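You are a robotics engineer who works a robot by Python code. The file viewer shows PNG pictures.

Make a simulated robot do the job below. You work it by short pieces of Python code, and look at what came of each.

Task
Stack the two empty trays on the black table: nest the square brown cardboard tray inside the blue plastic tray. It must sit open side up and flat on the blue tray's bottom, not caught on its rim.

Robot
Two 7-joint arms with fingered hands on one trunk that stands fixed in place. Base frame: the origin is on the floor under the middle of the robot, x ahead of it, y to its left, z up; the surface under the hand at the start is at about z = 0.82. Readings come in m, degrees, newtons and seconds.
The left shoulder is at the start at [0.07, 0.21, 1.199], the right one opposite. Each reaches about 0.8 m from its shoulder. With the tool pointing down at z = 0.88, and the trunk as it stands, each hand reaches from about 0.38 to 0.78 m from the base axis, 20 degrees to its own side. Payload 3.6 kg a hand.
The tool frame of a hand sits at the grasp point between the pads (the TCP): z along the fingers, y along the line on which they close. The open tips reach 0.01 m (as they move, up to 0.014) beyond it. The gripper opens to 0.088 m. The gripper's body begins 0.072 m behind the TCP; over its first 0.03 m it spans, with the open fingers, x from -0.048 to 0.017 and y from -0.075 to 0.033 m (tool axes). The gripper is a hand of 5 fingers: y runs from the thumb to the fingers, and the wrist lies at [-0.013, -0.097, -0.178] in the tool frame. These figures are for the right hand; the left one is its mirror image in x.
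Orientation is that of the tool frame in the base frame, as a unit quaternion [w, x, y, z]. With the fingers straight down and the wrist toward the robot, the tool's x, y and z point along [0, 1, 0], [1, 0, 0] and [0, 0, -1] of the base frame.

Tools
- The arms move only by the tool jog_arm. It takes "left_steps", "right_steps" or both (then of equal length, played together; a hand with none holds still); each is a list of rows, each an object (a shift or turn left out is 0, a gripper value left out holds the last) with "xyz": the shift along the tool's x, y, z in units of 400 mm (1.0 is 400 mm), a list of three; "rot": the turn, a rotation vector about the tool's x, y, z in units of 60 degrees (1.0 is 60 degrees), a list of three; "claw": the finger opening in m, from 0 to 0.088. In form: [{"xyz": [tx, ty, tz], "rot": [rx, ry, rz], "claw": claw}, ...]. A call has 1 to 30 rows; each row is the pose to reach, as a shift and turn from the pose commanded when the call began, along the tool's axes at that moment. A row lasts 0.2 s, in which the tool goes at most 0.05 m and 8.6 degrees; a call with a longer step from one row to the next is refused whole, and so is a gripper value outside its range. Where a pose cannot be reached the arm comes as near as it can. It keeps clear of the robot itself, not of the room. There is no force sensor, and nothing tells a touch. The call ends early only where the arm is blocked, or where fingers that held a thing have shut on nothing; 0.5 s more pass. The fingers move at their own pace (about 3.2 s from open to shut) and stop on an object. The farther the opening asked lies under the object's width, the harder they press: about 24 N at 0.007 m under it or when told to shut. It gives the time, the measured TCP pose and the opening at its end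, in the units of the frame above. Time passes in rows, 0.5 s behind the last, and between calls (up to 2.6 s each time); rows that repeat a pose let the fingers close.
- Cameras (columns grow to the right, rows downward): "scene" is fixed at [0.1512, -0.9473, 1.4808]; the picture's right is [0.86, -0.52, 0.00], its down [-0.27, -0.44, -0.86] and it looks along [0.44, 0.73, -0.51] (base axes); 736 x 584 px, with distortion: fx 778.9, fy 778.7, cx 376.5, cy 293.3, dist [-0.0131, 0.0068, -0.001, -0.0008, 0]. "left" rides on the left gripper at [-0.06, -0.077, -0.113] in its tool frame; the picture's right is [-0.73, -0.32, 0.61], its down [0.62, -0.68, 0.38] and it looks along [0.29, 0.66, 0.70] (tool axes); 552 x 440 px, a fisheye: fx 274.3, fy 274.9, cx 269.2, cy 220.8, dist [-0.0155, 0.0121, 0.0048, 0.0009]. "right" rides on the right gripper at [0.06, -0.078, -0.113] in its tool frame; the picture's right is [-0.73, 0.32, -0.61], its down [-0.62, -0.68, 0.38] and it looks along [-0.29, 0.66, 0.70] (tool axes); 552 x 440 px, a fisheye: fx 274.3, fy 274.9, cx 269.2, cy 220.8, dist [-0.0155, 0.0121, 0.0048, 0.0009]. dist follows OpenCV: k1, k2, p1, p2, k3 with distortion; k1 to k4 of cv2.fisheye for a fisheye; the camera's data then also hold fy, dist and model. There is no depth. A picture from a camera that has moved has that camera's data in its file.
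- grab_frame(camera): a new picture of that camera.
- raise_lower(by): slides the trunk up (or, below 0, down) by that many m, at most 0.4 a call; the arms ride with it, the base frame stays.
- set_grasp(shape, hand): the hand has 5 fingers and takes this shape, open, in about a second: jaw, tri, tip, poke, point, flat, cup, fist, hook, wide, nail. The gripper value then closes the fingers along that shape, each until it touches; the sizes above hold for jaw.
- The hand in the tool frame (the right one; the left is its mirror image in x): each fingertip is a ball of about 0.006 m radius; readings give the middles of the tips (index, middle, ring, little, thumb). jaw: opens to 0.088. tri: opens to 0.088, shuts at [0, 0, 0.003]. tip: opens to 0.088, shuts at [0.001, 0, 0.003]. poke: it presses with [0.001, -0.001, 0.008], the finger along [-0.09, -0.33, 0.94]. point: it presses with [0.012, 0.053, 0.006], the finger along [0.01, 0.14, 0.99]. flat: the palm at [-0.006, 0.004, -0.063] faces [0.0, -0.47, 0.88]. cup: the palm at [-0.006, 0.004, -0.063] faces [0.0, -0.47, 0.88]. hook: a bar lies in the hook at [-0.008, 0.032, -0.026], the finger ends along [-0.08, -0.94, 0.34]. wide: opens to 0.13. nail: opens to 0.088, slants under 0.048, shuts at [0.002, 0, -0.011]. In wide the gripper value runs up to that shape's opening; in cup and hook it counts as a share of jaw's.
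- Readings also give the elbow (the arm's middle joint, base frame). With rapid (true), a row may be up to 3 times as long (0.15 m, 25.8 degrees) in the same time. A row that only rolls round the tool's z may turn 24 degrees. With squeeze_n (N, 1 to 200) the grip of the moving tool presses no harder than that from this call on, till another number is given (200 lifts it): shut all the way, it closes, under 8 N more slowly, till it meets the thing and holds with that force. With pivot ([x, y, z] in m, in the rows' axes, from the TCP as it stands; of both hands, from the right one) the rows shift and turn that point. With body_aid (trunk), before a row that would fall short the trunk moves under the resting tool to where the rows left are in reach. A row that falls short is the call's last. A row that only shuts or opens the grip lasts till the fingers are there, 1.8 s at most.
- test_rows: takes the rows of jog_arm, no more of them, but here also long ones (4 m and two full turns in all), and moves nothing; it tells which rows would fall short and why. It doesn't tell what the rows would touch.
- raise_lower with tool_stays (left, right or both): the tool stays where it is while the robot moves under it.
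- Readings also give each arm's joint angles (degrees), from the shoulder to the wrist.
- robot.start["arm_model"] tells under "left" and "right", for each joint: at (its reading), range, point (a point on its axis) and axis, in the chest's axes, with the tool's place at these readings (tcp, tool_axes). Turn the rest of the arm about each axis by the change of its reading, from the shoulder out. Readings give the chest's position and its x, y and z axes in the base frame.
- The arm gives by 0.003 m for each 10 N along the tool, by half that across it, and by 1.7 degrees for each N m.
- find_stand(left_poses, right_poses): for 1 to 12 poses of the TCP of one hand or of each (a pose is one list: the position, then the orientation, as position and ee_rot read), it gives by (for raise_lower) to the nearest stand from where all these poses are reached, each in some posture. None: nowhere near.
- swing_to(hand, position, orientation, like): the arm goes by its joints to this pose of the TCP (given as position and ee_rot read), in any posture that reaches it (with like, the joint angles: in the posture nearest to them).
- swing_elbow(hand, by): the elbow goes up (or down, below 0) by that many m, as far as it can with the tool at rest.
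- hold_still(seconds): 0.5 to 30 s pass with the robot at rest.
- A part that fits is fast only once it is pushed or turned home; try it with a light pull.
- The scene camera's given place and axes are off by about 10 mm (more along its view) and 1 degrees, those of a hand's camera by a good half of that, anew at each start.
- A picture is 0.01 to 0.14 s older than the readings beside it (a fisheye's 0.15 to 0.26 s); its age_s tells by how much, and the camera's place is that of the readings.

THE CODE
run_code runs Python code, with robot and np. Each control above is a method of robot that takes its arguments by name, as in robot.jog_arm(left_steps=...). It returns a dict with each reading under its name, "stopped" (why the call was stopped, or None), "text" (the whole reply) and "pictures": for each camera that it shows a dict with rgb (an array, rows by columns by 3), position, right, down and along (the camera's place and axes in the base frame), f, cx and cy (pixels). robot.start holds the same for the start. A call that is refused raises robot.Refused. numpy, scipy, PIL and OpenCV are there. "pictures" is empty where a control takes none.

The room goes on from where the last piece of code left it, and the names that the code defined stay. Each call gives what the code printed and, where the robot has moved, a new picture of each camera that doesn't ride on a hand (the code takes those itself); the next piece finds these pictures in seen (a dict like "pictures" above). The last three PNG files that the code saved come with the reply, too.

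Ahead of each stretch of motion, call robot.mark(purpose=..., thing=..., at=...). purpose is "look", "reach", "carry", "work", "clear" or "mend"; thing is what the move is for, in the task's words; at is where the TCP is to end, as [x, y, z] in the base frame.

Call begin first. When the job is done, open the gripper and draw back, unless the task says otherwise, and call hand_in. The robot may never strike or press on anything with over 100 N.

Request:
begin()

```text
The code runs in /workdir/runs/start0.
time: 0.0
left_position: [0.5677, -0.0329, 1.0398]
left_ee_rot: [-0.001, 0.707, 0.707, 0.0]
left_opening: 0.0877
left_shape: jaw
left_fingertips: [[-0.0057, 0.0489, 0.0017], [0.0085, 0.0489, 0.0029], [0.0232, 0.049, -0.0004], [0.0362, 0.0472, -0.0161], [-0.0001, -0.05, 0.0012]]
left_joint angles: [95.0, 14.2, -92.6, 91.2, 58.4, -80.9, 80.2]
left_elbow: [0.3745, 0.2559, 1.2228]
right_position: [0.3375, -0.4568, 1.0384]
right_ee_rot: [-0.002, 0.708, 0.707, -0.001]
right_opening: 0.0877
right_shape: jaw
right_fingertips: [[0.0054, 0.0494, 0.0016], [-0.0088, 0.0506, 0.0029], [-0.023, 0.0505, -0.0002], [-0.0353, 0.0485, -0.0157], [0.0001, -0.0506, 0.0008]]
right_joint angles: [32.7, 131.2, -55.9, 129.3, 104.1, -21.6, 8.2]
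right_elbow: [-0.0154, -0.4582, 1.3598]
trunk travel left (down, up): [-0.734, 0.206]
chest position: [0.0029, -0.0026, 1.1991]
chest axes: [[1.0, -0.0002, -0.0021], [0.0002, 1.0, 0.0015], [0.0021, -0.0015, 1.0]]
at 0 s; pictures: scene
```

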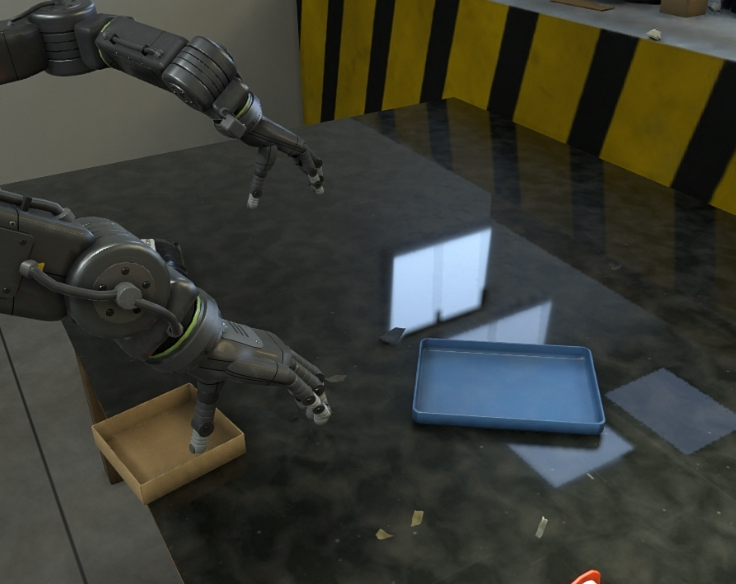

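```python
from PIL import Image
import cv2
print(robot.start.keys())
print(robot.start['arm_model'])
P={}
for c in ['scene','left','right']:
    r=robot.grab_frame(camera=c)
    p=r['pictures'][c]; P[c]=p
    print(c,{k:v for k,v in p.items() if k!='rgb'})
    im=Image.fromarray(p['rgb']); im.resize((im.width*2,im.height*2),Image.LANCZOS).save(c+'.png')
```

```text
dict_keys(['stopped', 'text', 'time', 'left_position', 'left_ee_rot', 'left_opening', 'left_shape', 'left_fingertips', 'left_joint angles', 'left_elbow', 'right_position', 'right_ee_rot', 'right_opening', 'right_shape', 'right_fingertips', 'right_joint angles', 'right_elbow', 'trunk travel left (down, up)', 'chest position', 'chest axes', 'pictures', 'arm_model'])
{'left': {'at': [95.02, 14.24, -92.59, 91.17, 58.44, -80.9, 80.25], 'range': [[-66.0, 170.0], [-23.0, 147.0], [-147.0, 147.0], [2.0, 144.0], [-164.0, 164.0], [-81.0, 81.0], [-172.0, 172.0]], 'point': [[0.0675, 0.1442, 0.0001], [0.0675, 0.2121, 0.0], [0.1564, 0.2348, 0.0079], [0.3709, 0.2594, 0.0258], [0.4205, 0.1754, 0.0262], [0.4659, -0.0174, 0.0216], [0.4991, -0.0174, -0.0223]], 'axis': [[0.0, -1.0, 0.0015], [-0.0895, 0.0015, 0.996], [-0.9654, -0.2462, -0.0864], [0.0784, 0.0423, -0.996], [-0.2291, 0.9731, 0.0233], [-0.7858, -0.1708, -0.5945], [-0.6035, 0.0013, 0.7973]], 'slides': [False, False, False, False, False, False, False], 'tcp': [0.5632, -0.0303, -0.156], 'tool_axes': [[-0.0004, 1.0, -0.0019], [1.0, 0.0004, 0.0021], [0.0021, -0.0019, -1.0]]}, 'right': {'at': [32.72, 131.23, -55.95, 129.28, 104.06, -21.6, 8.2], 'range': [[-66.0, 170.0], [-23.0, 147.0], [-147.0, 147.0], [2.0, 144.0], [-164.0, 164.0], [-81.0, 81.0], [-172.0, 172.0]], 'point': [[0.0675, -0.1405, 0.0005], [0.0675, -0.2085, 0.0006], [0.0347, -0.2776, 0.0517], [-0.0186, -0.4548,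 0.1644], [0.0677, -0.4769, 0.1244], [0.2364, -0.4665, 0.0212], [0.2696, -0.4665, -0.0226]], 'axis': [[0.0, -1.0, 0.0015], [-0.8402, -0.0008, -0.5422], [-0.3574, -0.7513, 0.5549], [0.4678, 0.3702, 0.8026], [0.852, 0.0528, -0.5209], [0.1145, -0.9896, 0.087], [0.6041, -0.0001, -0.7969]], 'slides': [False, False, False, False, False, False, False], 'tcp': [0.3338, -0.4539, -0.1564], 'tool_axes': [[-0.0009, 1.0, -0.0009], [1.0, 0.0009, 0.0029], [0.0029, -0.0009, -1.0]]}}
scene {'position': array([ 0.1512, -0.9473,  1.4808]), 'right': array([ 0.8555, -0.5178,  0.    ]), 'down': array([-0.2666, -0.4405, -0.8572]), 'along': array([ 0.4439,  0.7334, -0.5149]), 'f': 778.9, 'cx': 376.5, 'cy': 293.3, 'fy': 778.7, 'dist': array([-0.0131,  0.0068, -0.001 , -0.0008,  0.    ]), 'model': 'radial', 'age_s': 0.04}
left {'position': array([ 0.4903, -0.0934,  1.1547]), 'right': array([-0.3228, -0.7257, -0.6075]), 'down': array([-0.6829,  0.6231, -0.3813]), 'along': array([ 0.6553,  0.2918, -0.6968]), 'f': 274.3, 'cx': 269.2, 'cy': 220.8, 'fy': 274.9, 'dist': array([-0.0155,  0.0121,  0.0048,  0.0009]), 'model': 'fisheye', 'age_s': 0.194}
right {'position': array([ 0.2596, -0.3964,  1.152 ]), 'right': array([ 0.3236, -0.7271,  0.6055]), 'down': array([-0.6829, -0.6225, -0.3825]), 'along': array([ 0.655 , -0.2897, -0.6978]), 'f': 274.3, 'cx': 269.2, 'cy': 220.8, 'fy': 274.9, 'dist': array([-0.0155,  0.0121,  0.0048,  0.0009]), 'model': 'fisheye', 'age_s': 0.209}
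at 0 s; pictures: scene.png, left.png, right.png
```

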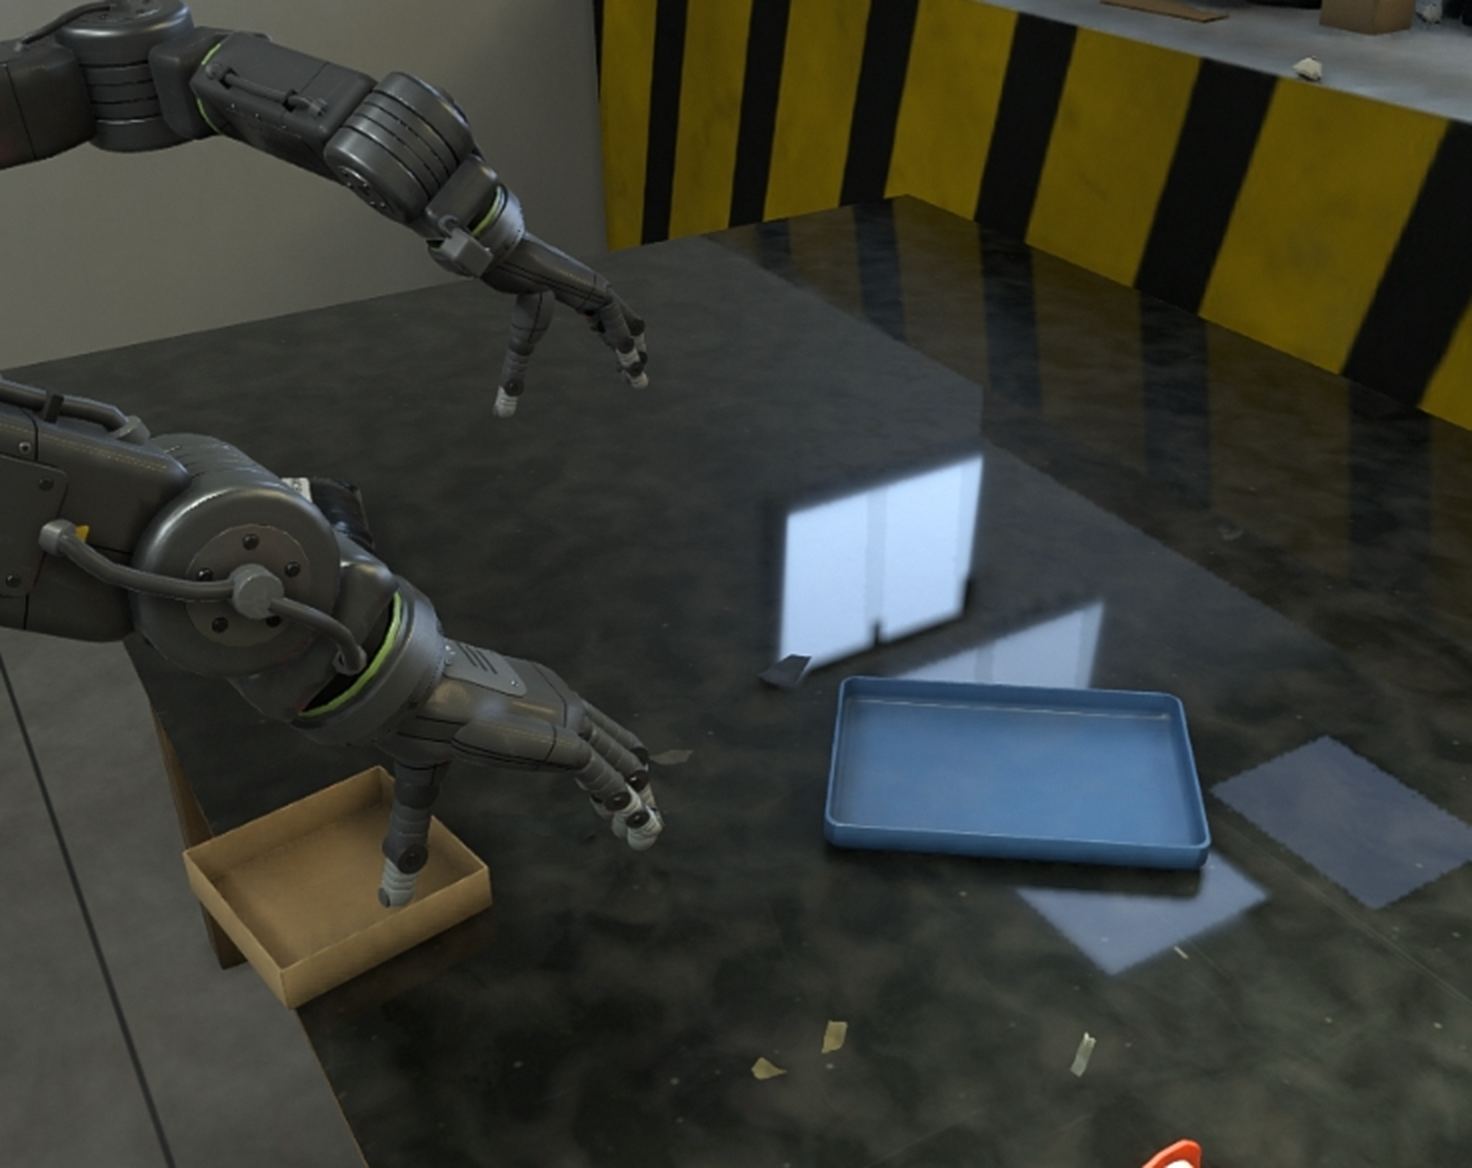

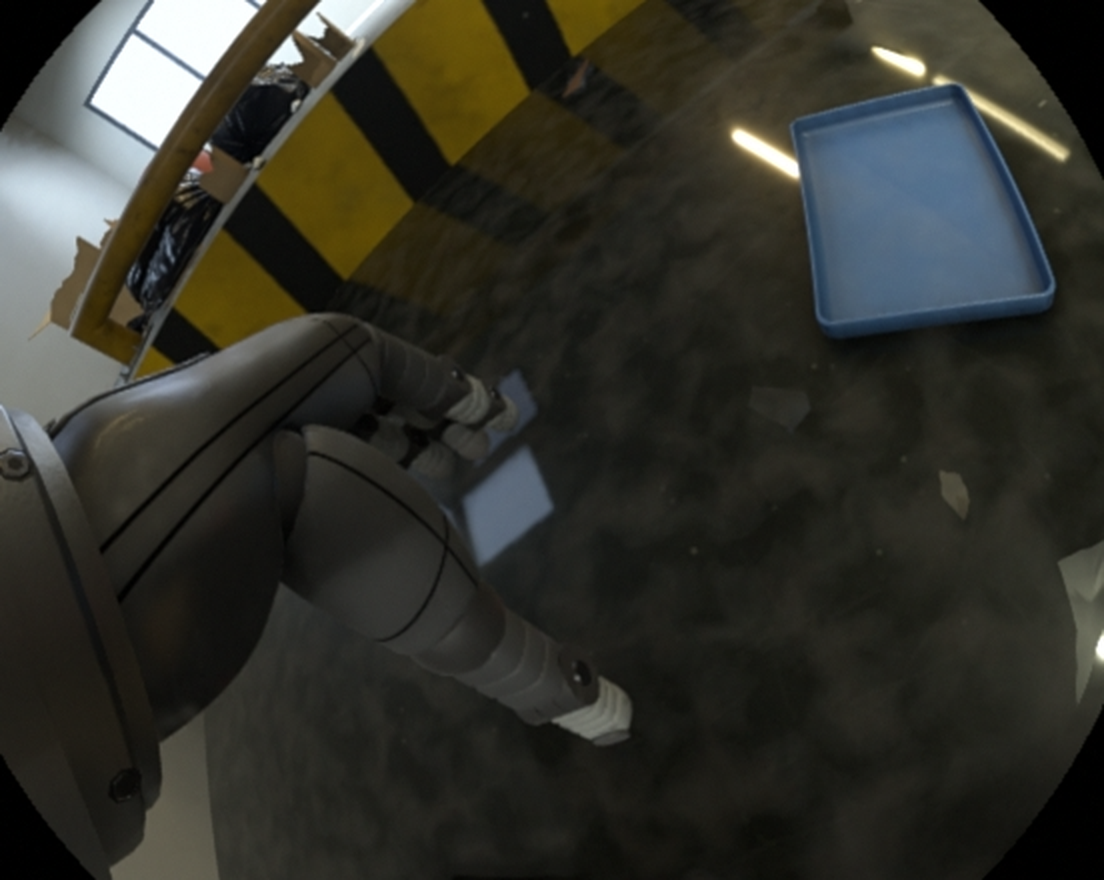

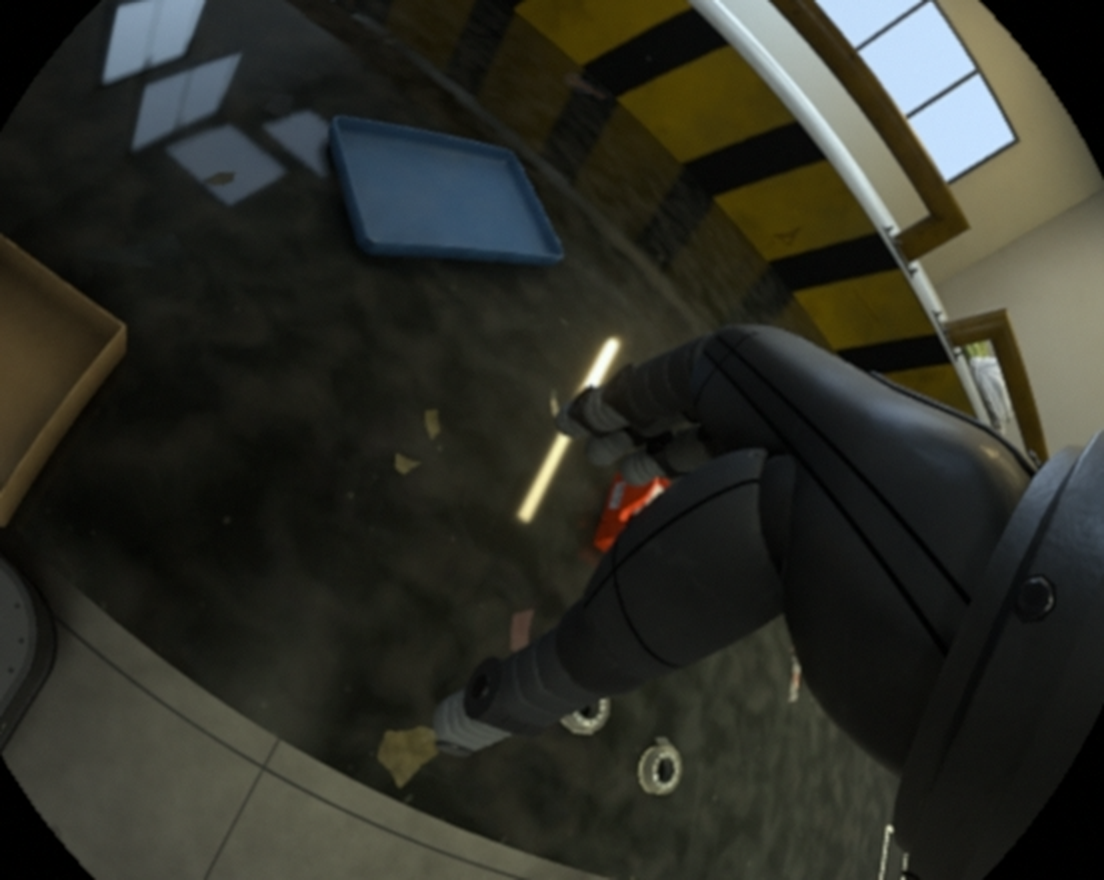

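```python
from scipy.spatial.transform import Rotation as Rot
from PIL import ImageDraw
def Kof(p): return np.array([[p['f'],0,p['cx']],[0,p['fy'],p['cy']],[0,0,1.]])
def Rof(p):
    R=np.array([p['right'],p['down'],p['along']]).T
    u,s,vt=np.linalg.svd(R); return u@vt
def ray(p,uv):
    pts=np.array(uv,float).reshape(-1,1,2)
    if p['model']=='fisheye': n=cv2.fisheye.undistortPoints(pts,Kof(p),np.array(p['dist']).reshape(4,1))
    else: n=cv2.undistortPoints(pts,Kof(p),np.array(p['dist']))
    n=n.reshape(-1,2); d=np.c_[n,np.ones(len(n))]@Rof(p).T
    return d/np.linalg.norm(d,axis=1)[:,None]
def onz(p,uv,z):
    d=ray(p,uv); t=(z-p['position'][2])/d[:,2]
    return p['position']+d*t[:,None]
def proj(p,X):
    X=np.array(X,float).reshape(-1,3); c=(X-p['position'])@Rof(p)
    if p['model']=='fisheye':
        r=np.hypot(c[:,0],c[:,1]); th=np.arctan2(r,c[:,2]); k=p['dist']
        td=th*(1+k[0]*th**2+k[1]*th**4+k[2]*th**6+k[3]*th**8)
        return np.c_[p['cx']+p['f']*td*c[:,0]/r,p['cy']+p['fy']*td*c[:,1]/r]
    o,_=cv2.projectPoints(c,np.zeros(3),np.zeros(3),Kof(p),np.array(p['dist'])); return o.reshape(-1,2)
def tri(obs):
    A=np.zeros((3,3));b=np.zeros(3)
    for p,uv in obs:
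        d=ray(p,uv)[0]; M=np.eye(3)-np.outer(d,d); A+=M; b+=M@p['position']
    X=np.linalg.solve(A,b)
    return X,[np.round(proj(p,X)[0]-uv,1) for p,uv in obs]
def crop(p,box,s,name,gamma=1.0,polys=(),grid=10):
    x0,y0,x1,y1=box
    a=(255*(p['rgb']/255.)**gamma).astype(np.uint8)
    im=Image.fromarray(a).crop(box).resize(((x1-x0)*s,(y1-y0)*s),Image.BICUBIC)
    d=ImageDraw.Draw(im)
    if grid:
        for x in range(-(-x0//grid)*grid,x1,grid):
            X=(x-x0+.5)*s; d.line([X,0,X,6],fill='yellow'); d.text((X-8,8),str(x),fill='yellow')
        for y in range(-(-y0//grid)*grid,y1,grid):
            Y=(y-y0+.5)*s; d.line([0,Y,6,Y],fill='yellow'); d.text((8,Y-5),str(y),fill='yellow')
    for pl,col in polys:
        q=[((u-x0+.5)*s,(v-y0+.5)*s) for u,v in pl]
        d.line(q,fill=col,width=1)
    im.save(name)
crop(P['scene'],(80,370,260,515),7,'a.png',0.8)
crop(P['scene'],(400,325,620,450),6,'b.png',0.8)
crop(P['right'],(0,40,300,280),5,'c.png',0.6)
```

```text
at 0 s; pictures: a.png, b.png, c.png
```

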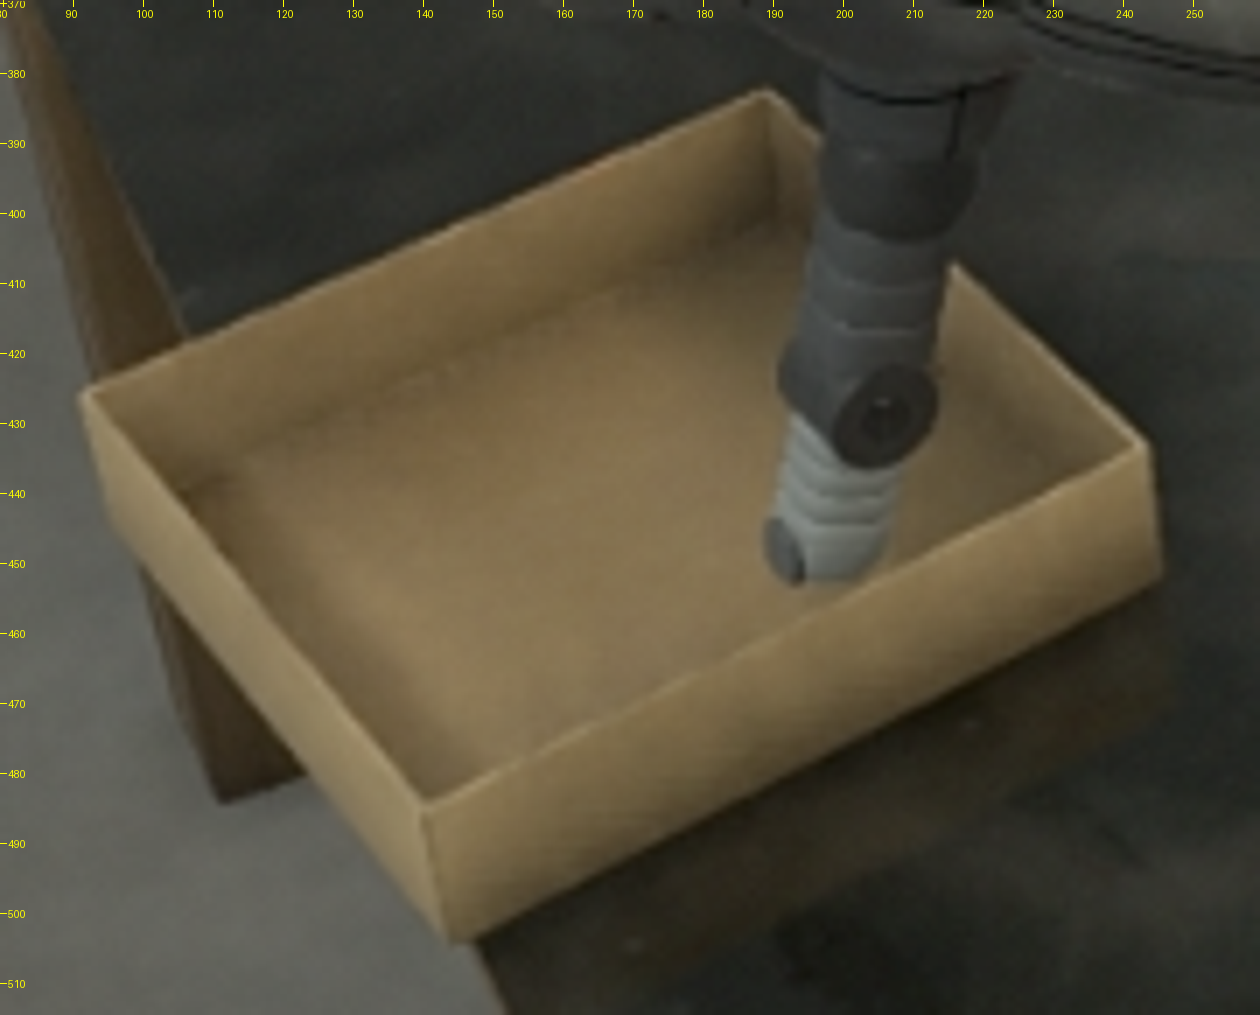

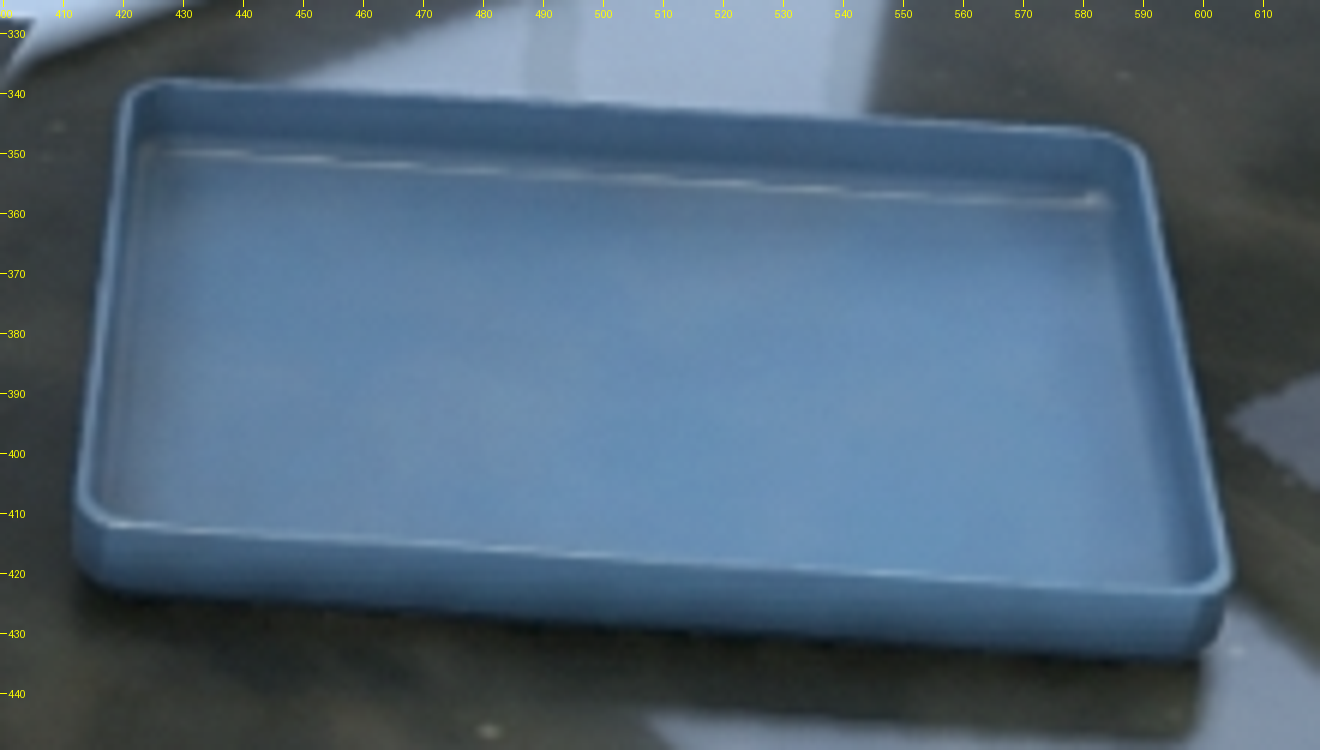

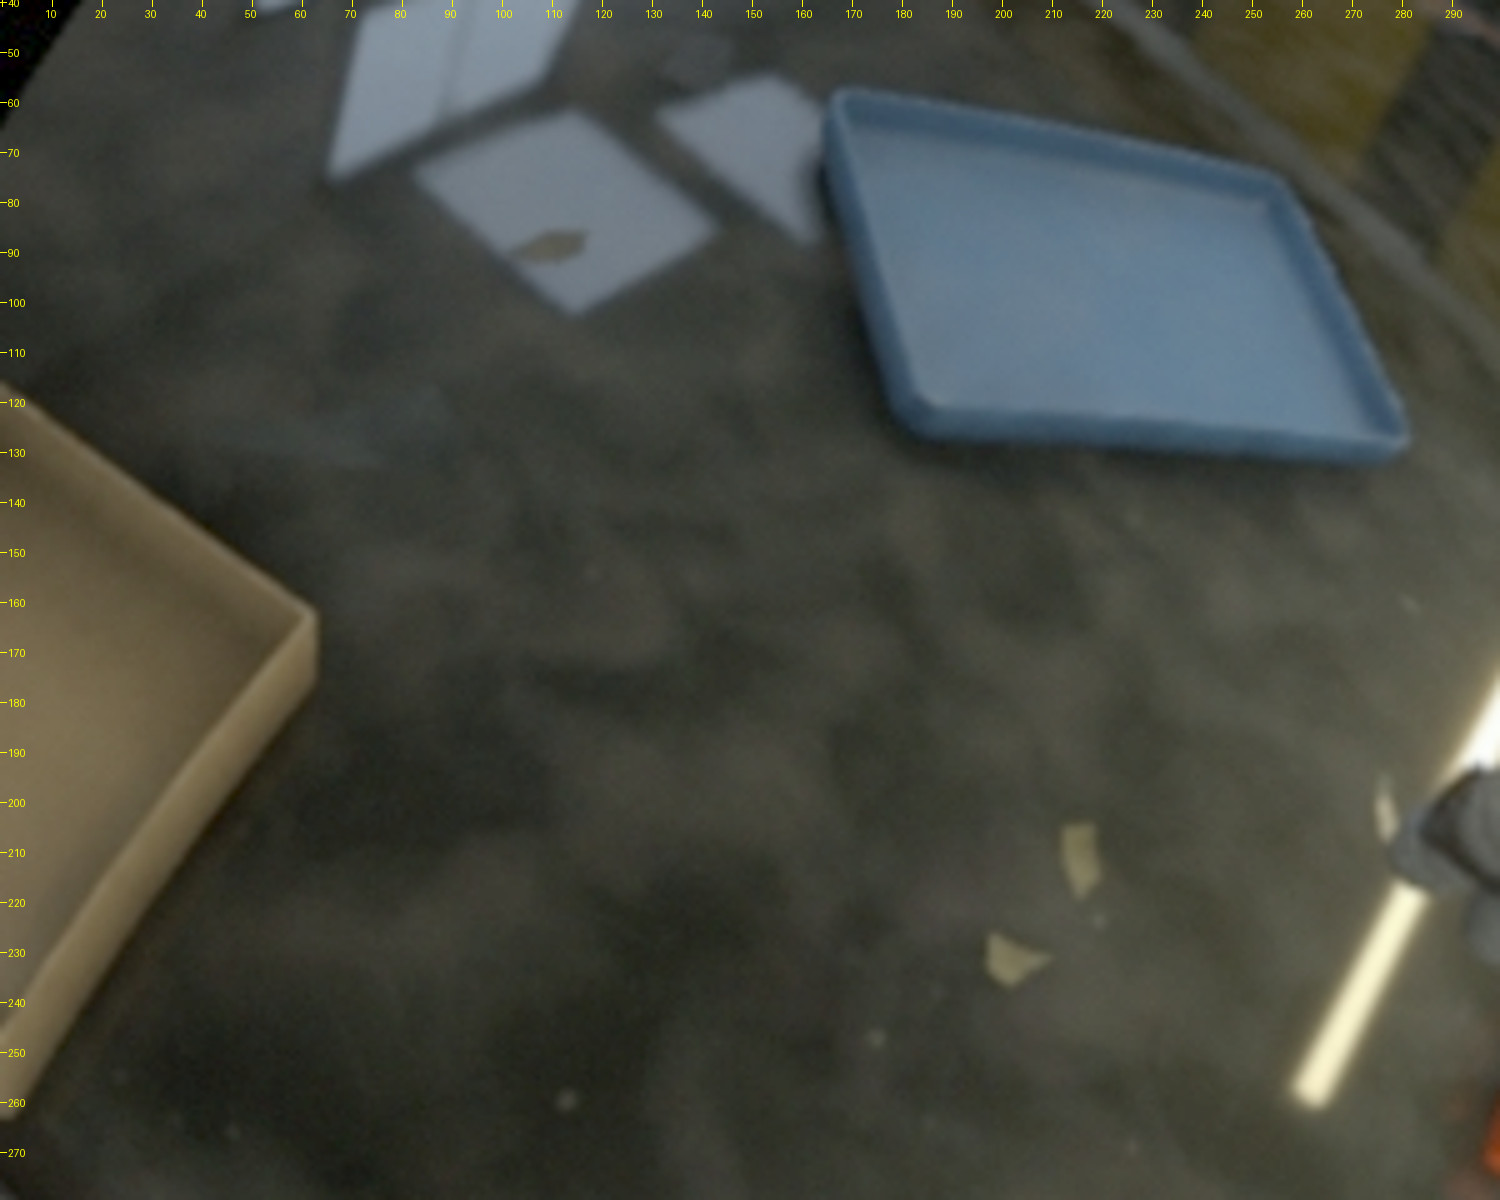

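```python
S,L,Rr=P['scene'],P['left'],P['right']
np.set_printoptions(precision=4,suppress=True)
print('card bottom',onz(S,[(144.5,504.5),(245.8,451.5),(95,444)],0.82))
for z in (0.85,0.855,0.86):
    X=onz(S,[(140.3,484.6),(242.8,433),(189,383),(91.8,426)],z); print(z,X,[np.linalg.norm(X[i]-X[i-1]) for i in range(4)])
X=onz(S,[(412.5,411.5),(605,423.5),(589,347),(421,338)],0.842);print(X,[np.linalg.norm(X[i]-X[i-1]) for i in range(4)])
print(tri([(S,(242.8,433)),(Rr,(62,162.5))]))
print(tri([(S,(245.8,451.5)),(Rr,(63,176))]))
print(tri([(S,(417,518)),(Rr,(215.5,211))]))
print(tri([(S,(383,534)),(Rr,(201.5,231.5))]))
print(tri([(S,(335.5,378.3)),(Rr,(110,88.5)),(L,(476.5,246))]))
print(tri([(S,(412.5,411.5)),(Rr,(184,120.5)),(L,(528,146))]))
print(tri([(S,(605,423.5)),(Rr,(282,128)),(L,(479,42))]))
print(tri([(S,(589,347)),(Rr,(255,75)),(L,(395,60))]))
print(tri([(S,(421,338)),(Rr,(166,57.5)),(L,(409,163))]))
crop(L,(360,25,552,270),5,'a.png',0.7)
crop(S,(170,360,360,470),7,'b.png',0.7)
crop(S,(230,130,340,220),10,'c.png',0.7)
st=robot.start
def RT(r,h):
    q=r[h+'_ee_rot']; return Rot.from_quat([q[1],q[2],q[3],q[0]]).as_matrix(),np.array(r[h+'_position'])
for h in ('left','right'):
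    R,t=RT(st,h); tips=np.array(st[h+'_fingertips'])@R.T+t
    print(h,proj(S,tips),proj(P[h],tips))
```

```text
card bottom [[ 0.2538 -0.2688  0.82  ]
 [ 0.387  -0.2468  0.82  ]
 [ 0.2312 -0.1371  0.82  ]]
0.85 [[ 0.2541 -0.2677  0.85  ]
 [ 0.3861 -0.2464  0.85  ]
 [ 0.364  -0.1177  0.85  ]
 [ 0.2325 -0.1389  0.85  ]] [np.float64(0.13067918337237194), np.float64(0.13370412135436602), np.float64(0.13065141508637867), np.float64(0.13326032727454734)]
0.855 [[ 0.2533 -0.2731  0.855 ]
 [ 0.3842 -0.252   0.855 ]
 [ 0.3623 -0.1242  0.855 ]
 [ 0.2318 -0.1453  0.855 ]] [np.float64(0.12964336232471507), np.float64(0.13264432330938847), np.float64(0.12961581414244747), np.float64(0.13220404693787538)]
0.86 [[ 0.2525 -0.2785  0.86  ]
 [ 0.3824 -0.2575  0.86  ]
 [ 0.3607 -0.1308  0.86  ]
 [ 0.2312 -0.1517  0.86  ]] [np.float64(0.12860754127705862), np.float64(0.13158452526441097), np.float64(0.1285802131985161), np.float64(0.13114776660120317)]
[[ 0.5898 -0.3111  0.842 ]
 [ 0.7824 -0.4554  0.842 ]
 [ 0.8847 -0.3227  0.842 ]
 [ 0.6919 -0.179   0.842 ]] [np.float64(0.16693629937089616), np.float64(0.24059495459667565), np.float64(0.1675060404559596), np.float64(0.2404693299163772)]
(array([ 0.3874, -0.2521,  0.8572]), [array([ 2.3, -2.2]), array([-1.8,  2.7])])
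(array([ 0.388 , -0.2535,  0.828 ]), [array([ 2.3, -2. ]), array([-1.6,  2.3])])
(array([ 0.5083, -0.4468,  0.8234]), [array([ 1.2, -1.7]), array([-0.7,  1.3])])
(array([ 0.4645, -0.4464,  0.8227]), [array([ 1.4, -1.7]), array([-0.8,  1.5])])
(array([ 0.556 , -0.1754,  0.8238]), [array([ 2.6, -2.3]), array([-1.4,  1.4]), array([1. , 1.1])])
(array([ 0.5917, -0.3134,  0.8454]), [array([ 2.3, -1.6]), array([-0.5,  0.4]), array([1.2, 1.7])])
(array([ 0.7809, -0.4567,  0.8443]), [array([ 0.2, -0.4]), array([-0.8,  0.5]), array([-0.2, -0.8])])
(array([ 0.8809, -0.3256,  0.8466]), [array([-0. , -0.9]), array([-0.4,  0.6]), array([-0.2, -0.4])])
(array([ 0.6933, -0.1814,  0.8459]), [array([ 1.8, -1.7]), array([-1.3,  0.5]), array([1.2, 0.3])])
left [[325.2775 190.8632]
 [320.6321 188.2052]
 [315.8604 182.5652]
 [310.1707 169.6316]
 [259.0859 204.123 ]] [[254.5071 209.1948]
 [240.7693 223.2963]
 [222.8357 234.6167]
 [194.0697 239.9526]
 [307.2964 356.1898]]
right [[314.9357 404.4289]
 [323.5738 413.9174]
 [330.9994 420.2595]
 [335.3359 415.0429]
 [210.8195 446.1524]] [[286.4722 207.8261]
 [300.4537 220.8532]
 [317.5002 232.0606]
 [345.3016 236.9853]
 [233.4222 356.5085]]
at 0 s; pictures: a.png, b.png, c.png
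```

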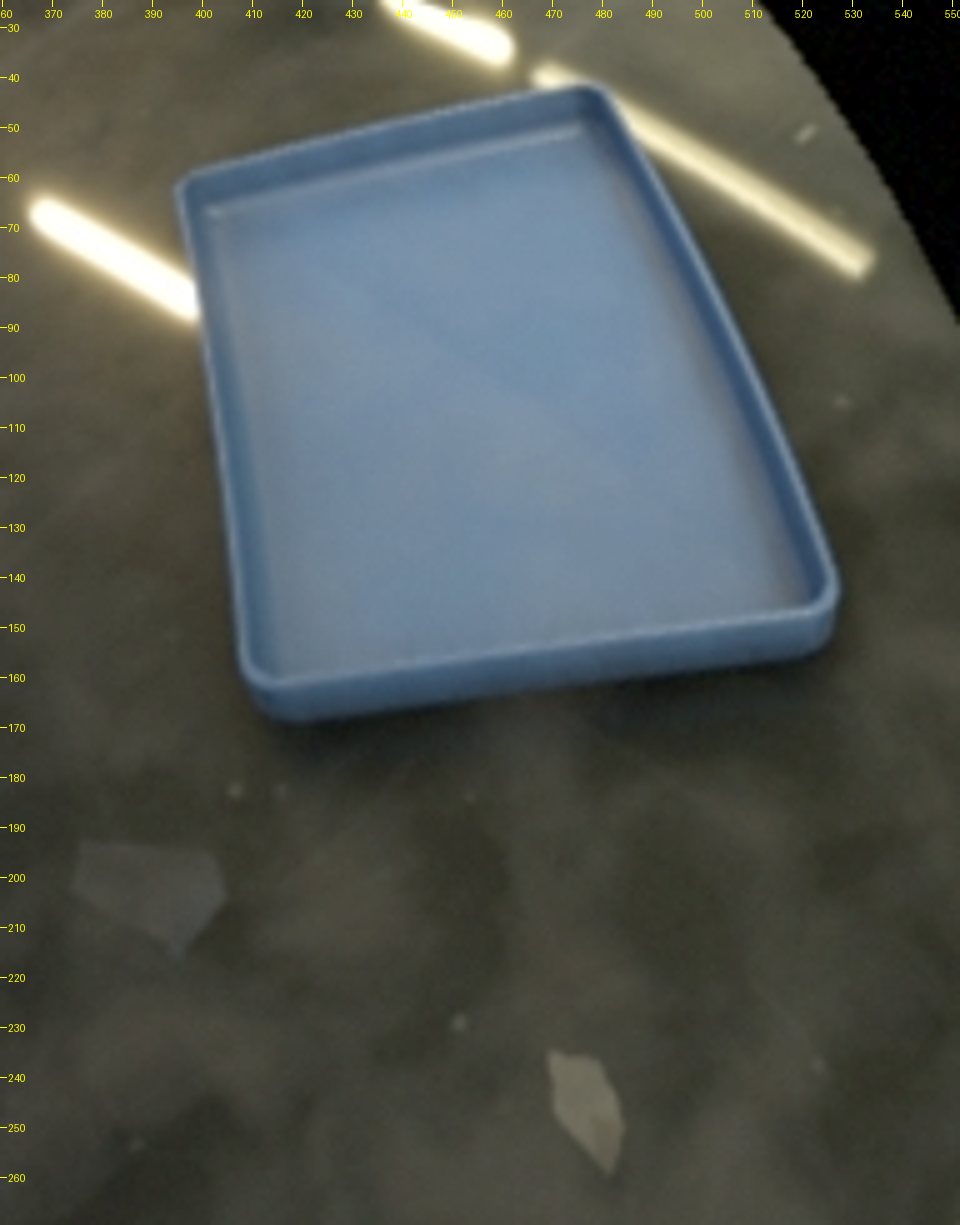

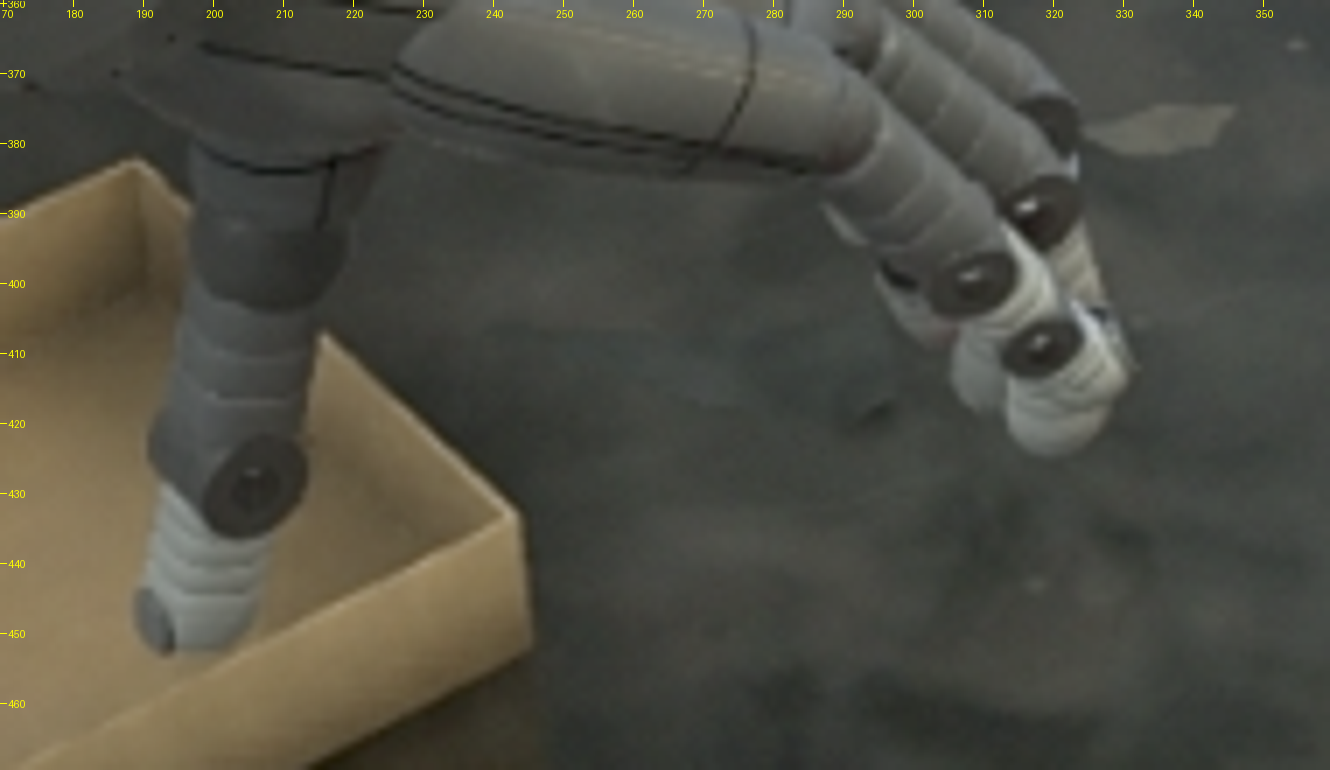

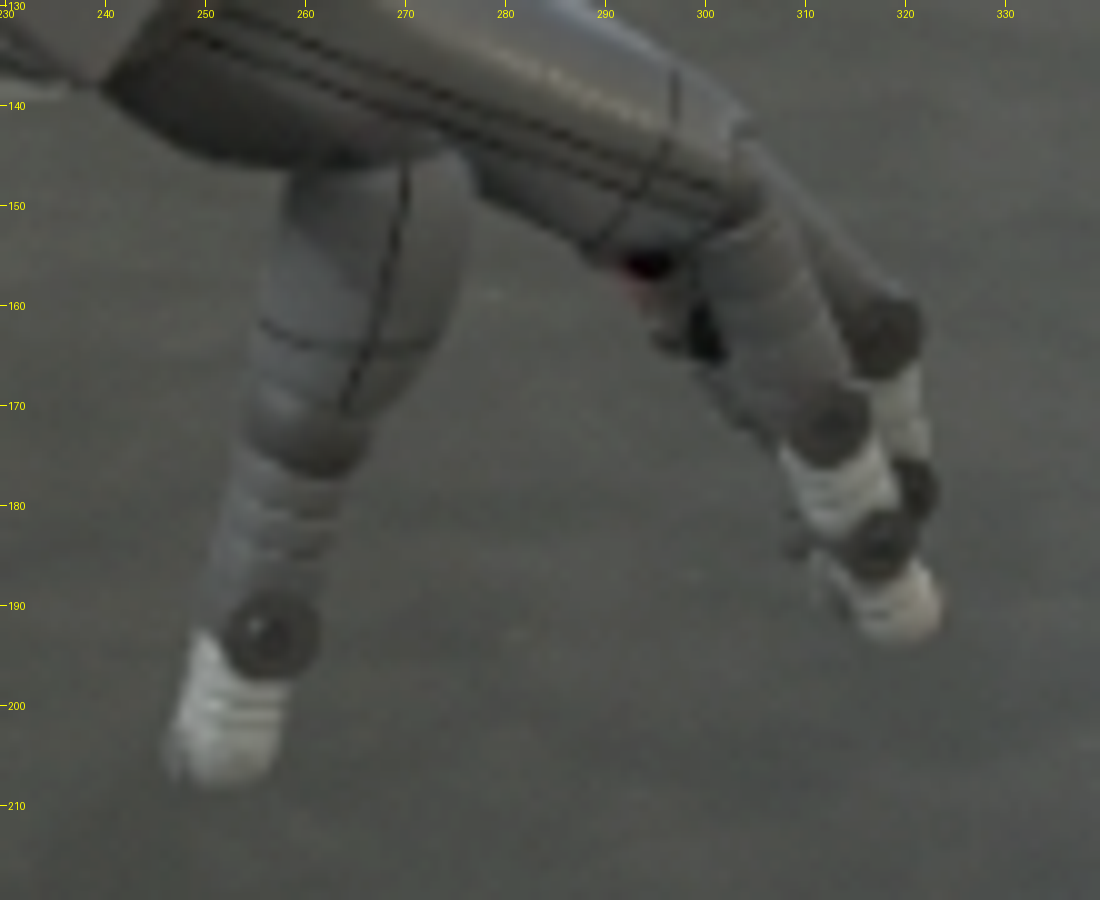

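```python
def circ(p,X,r=0.006):
    d=X-p['position']; d/=np.linalg.norm(d); a=np.cross(d,[0,0,1.]); a/=np.linalg.norm(a); b=np.cross(d,a)
    return proj(p,[X+r*(np.cos(t)*a+np.sin(t)*b) for t in np.linspace(0,2*np.pi,25)])
for h,box,n in (('left',(180,170,340,390),'a.png'),('right',(200,170,360,390),'b.png')):
    R,t=RT(st,h); tips=np.array(st[h+'_fingertips'])@R.T+t
    crop(P[h],box,5,n,0.6,[(circ(P[h],X),'red') for X in tips])
def Ryaw(a):
    return Rot.from_euler('z',a,degrees=True).as_matrix()@np.array([[0,1,0],[1,0,0],[0,0,-1.]])
def quat(R):
    q=Rot.from_matrix(R).as_quat(); return [float(q[3]),float(q[0]),float(q[1]),float(q[2])]
def row(R0,t0,R1,t1,claw=None):
    d={'xyz':[float(v) for v in R0.T@(np.array(t1)-t0)/0.4],'rot':[float(v) for v in Rot.from_matrix(R0.T@R1).as_rotvec(degrees=True)/60]}
    if claw is not None: d['claw']=float(claw)
    return d
R0,t0=RT(st,'right')
poses=[(Ryaw(9.3),[0.25,-0.208,0.92]),(Ryaw(9.3),[0.25,-0.208,0.838]),(Ryaw(9.3),[0.26,-0.208,0.9]),(Ryaw(-15),[0.45,-0.24,0.92]),(Ryaw(-36.8),[0.687,-0.28,0.9]),(Ryaw(-36.8),[0.687,-0.28,0.84])]
print(robot.test_rows(right_steps=[row(R0,t0,R,t) for R,t in poses])['text'])
print(robot.find_stand(right_poses=[list(t)+quat(R) for R,t in poses])['text'])
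```

```text
right hand would fall short: row 1, 2, 3, 4 (row 1: joint 4 at its end (1 is at the shoulder); short by 0.206 m and 6.0 degrees; another posture of the arm reaches the last pose; with body_aid the robot looks for a place from which the rows are in reach)
right fingertips at the last pose, as now bent (base frame): [[0.729, -0.304, 0.841], [0.722, -0.316, 0.84], [0.713, -0.327, 0.843], [0.704, -0.336, 0.859], [0.647, -0.249, 0.842]]
by: None
at 0 s; pictures: scene, a.png, b.png
```

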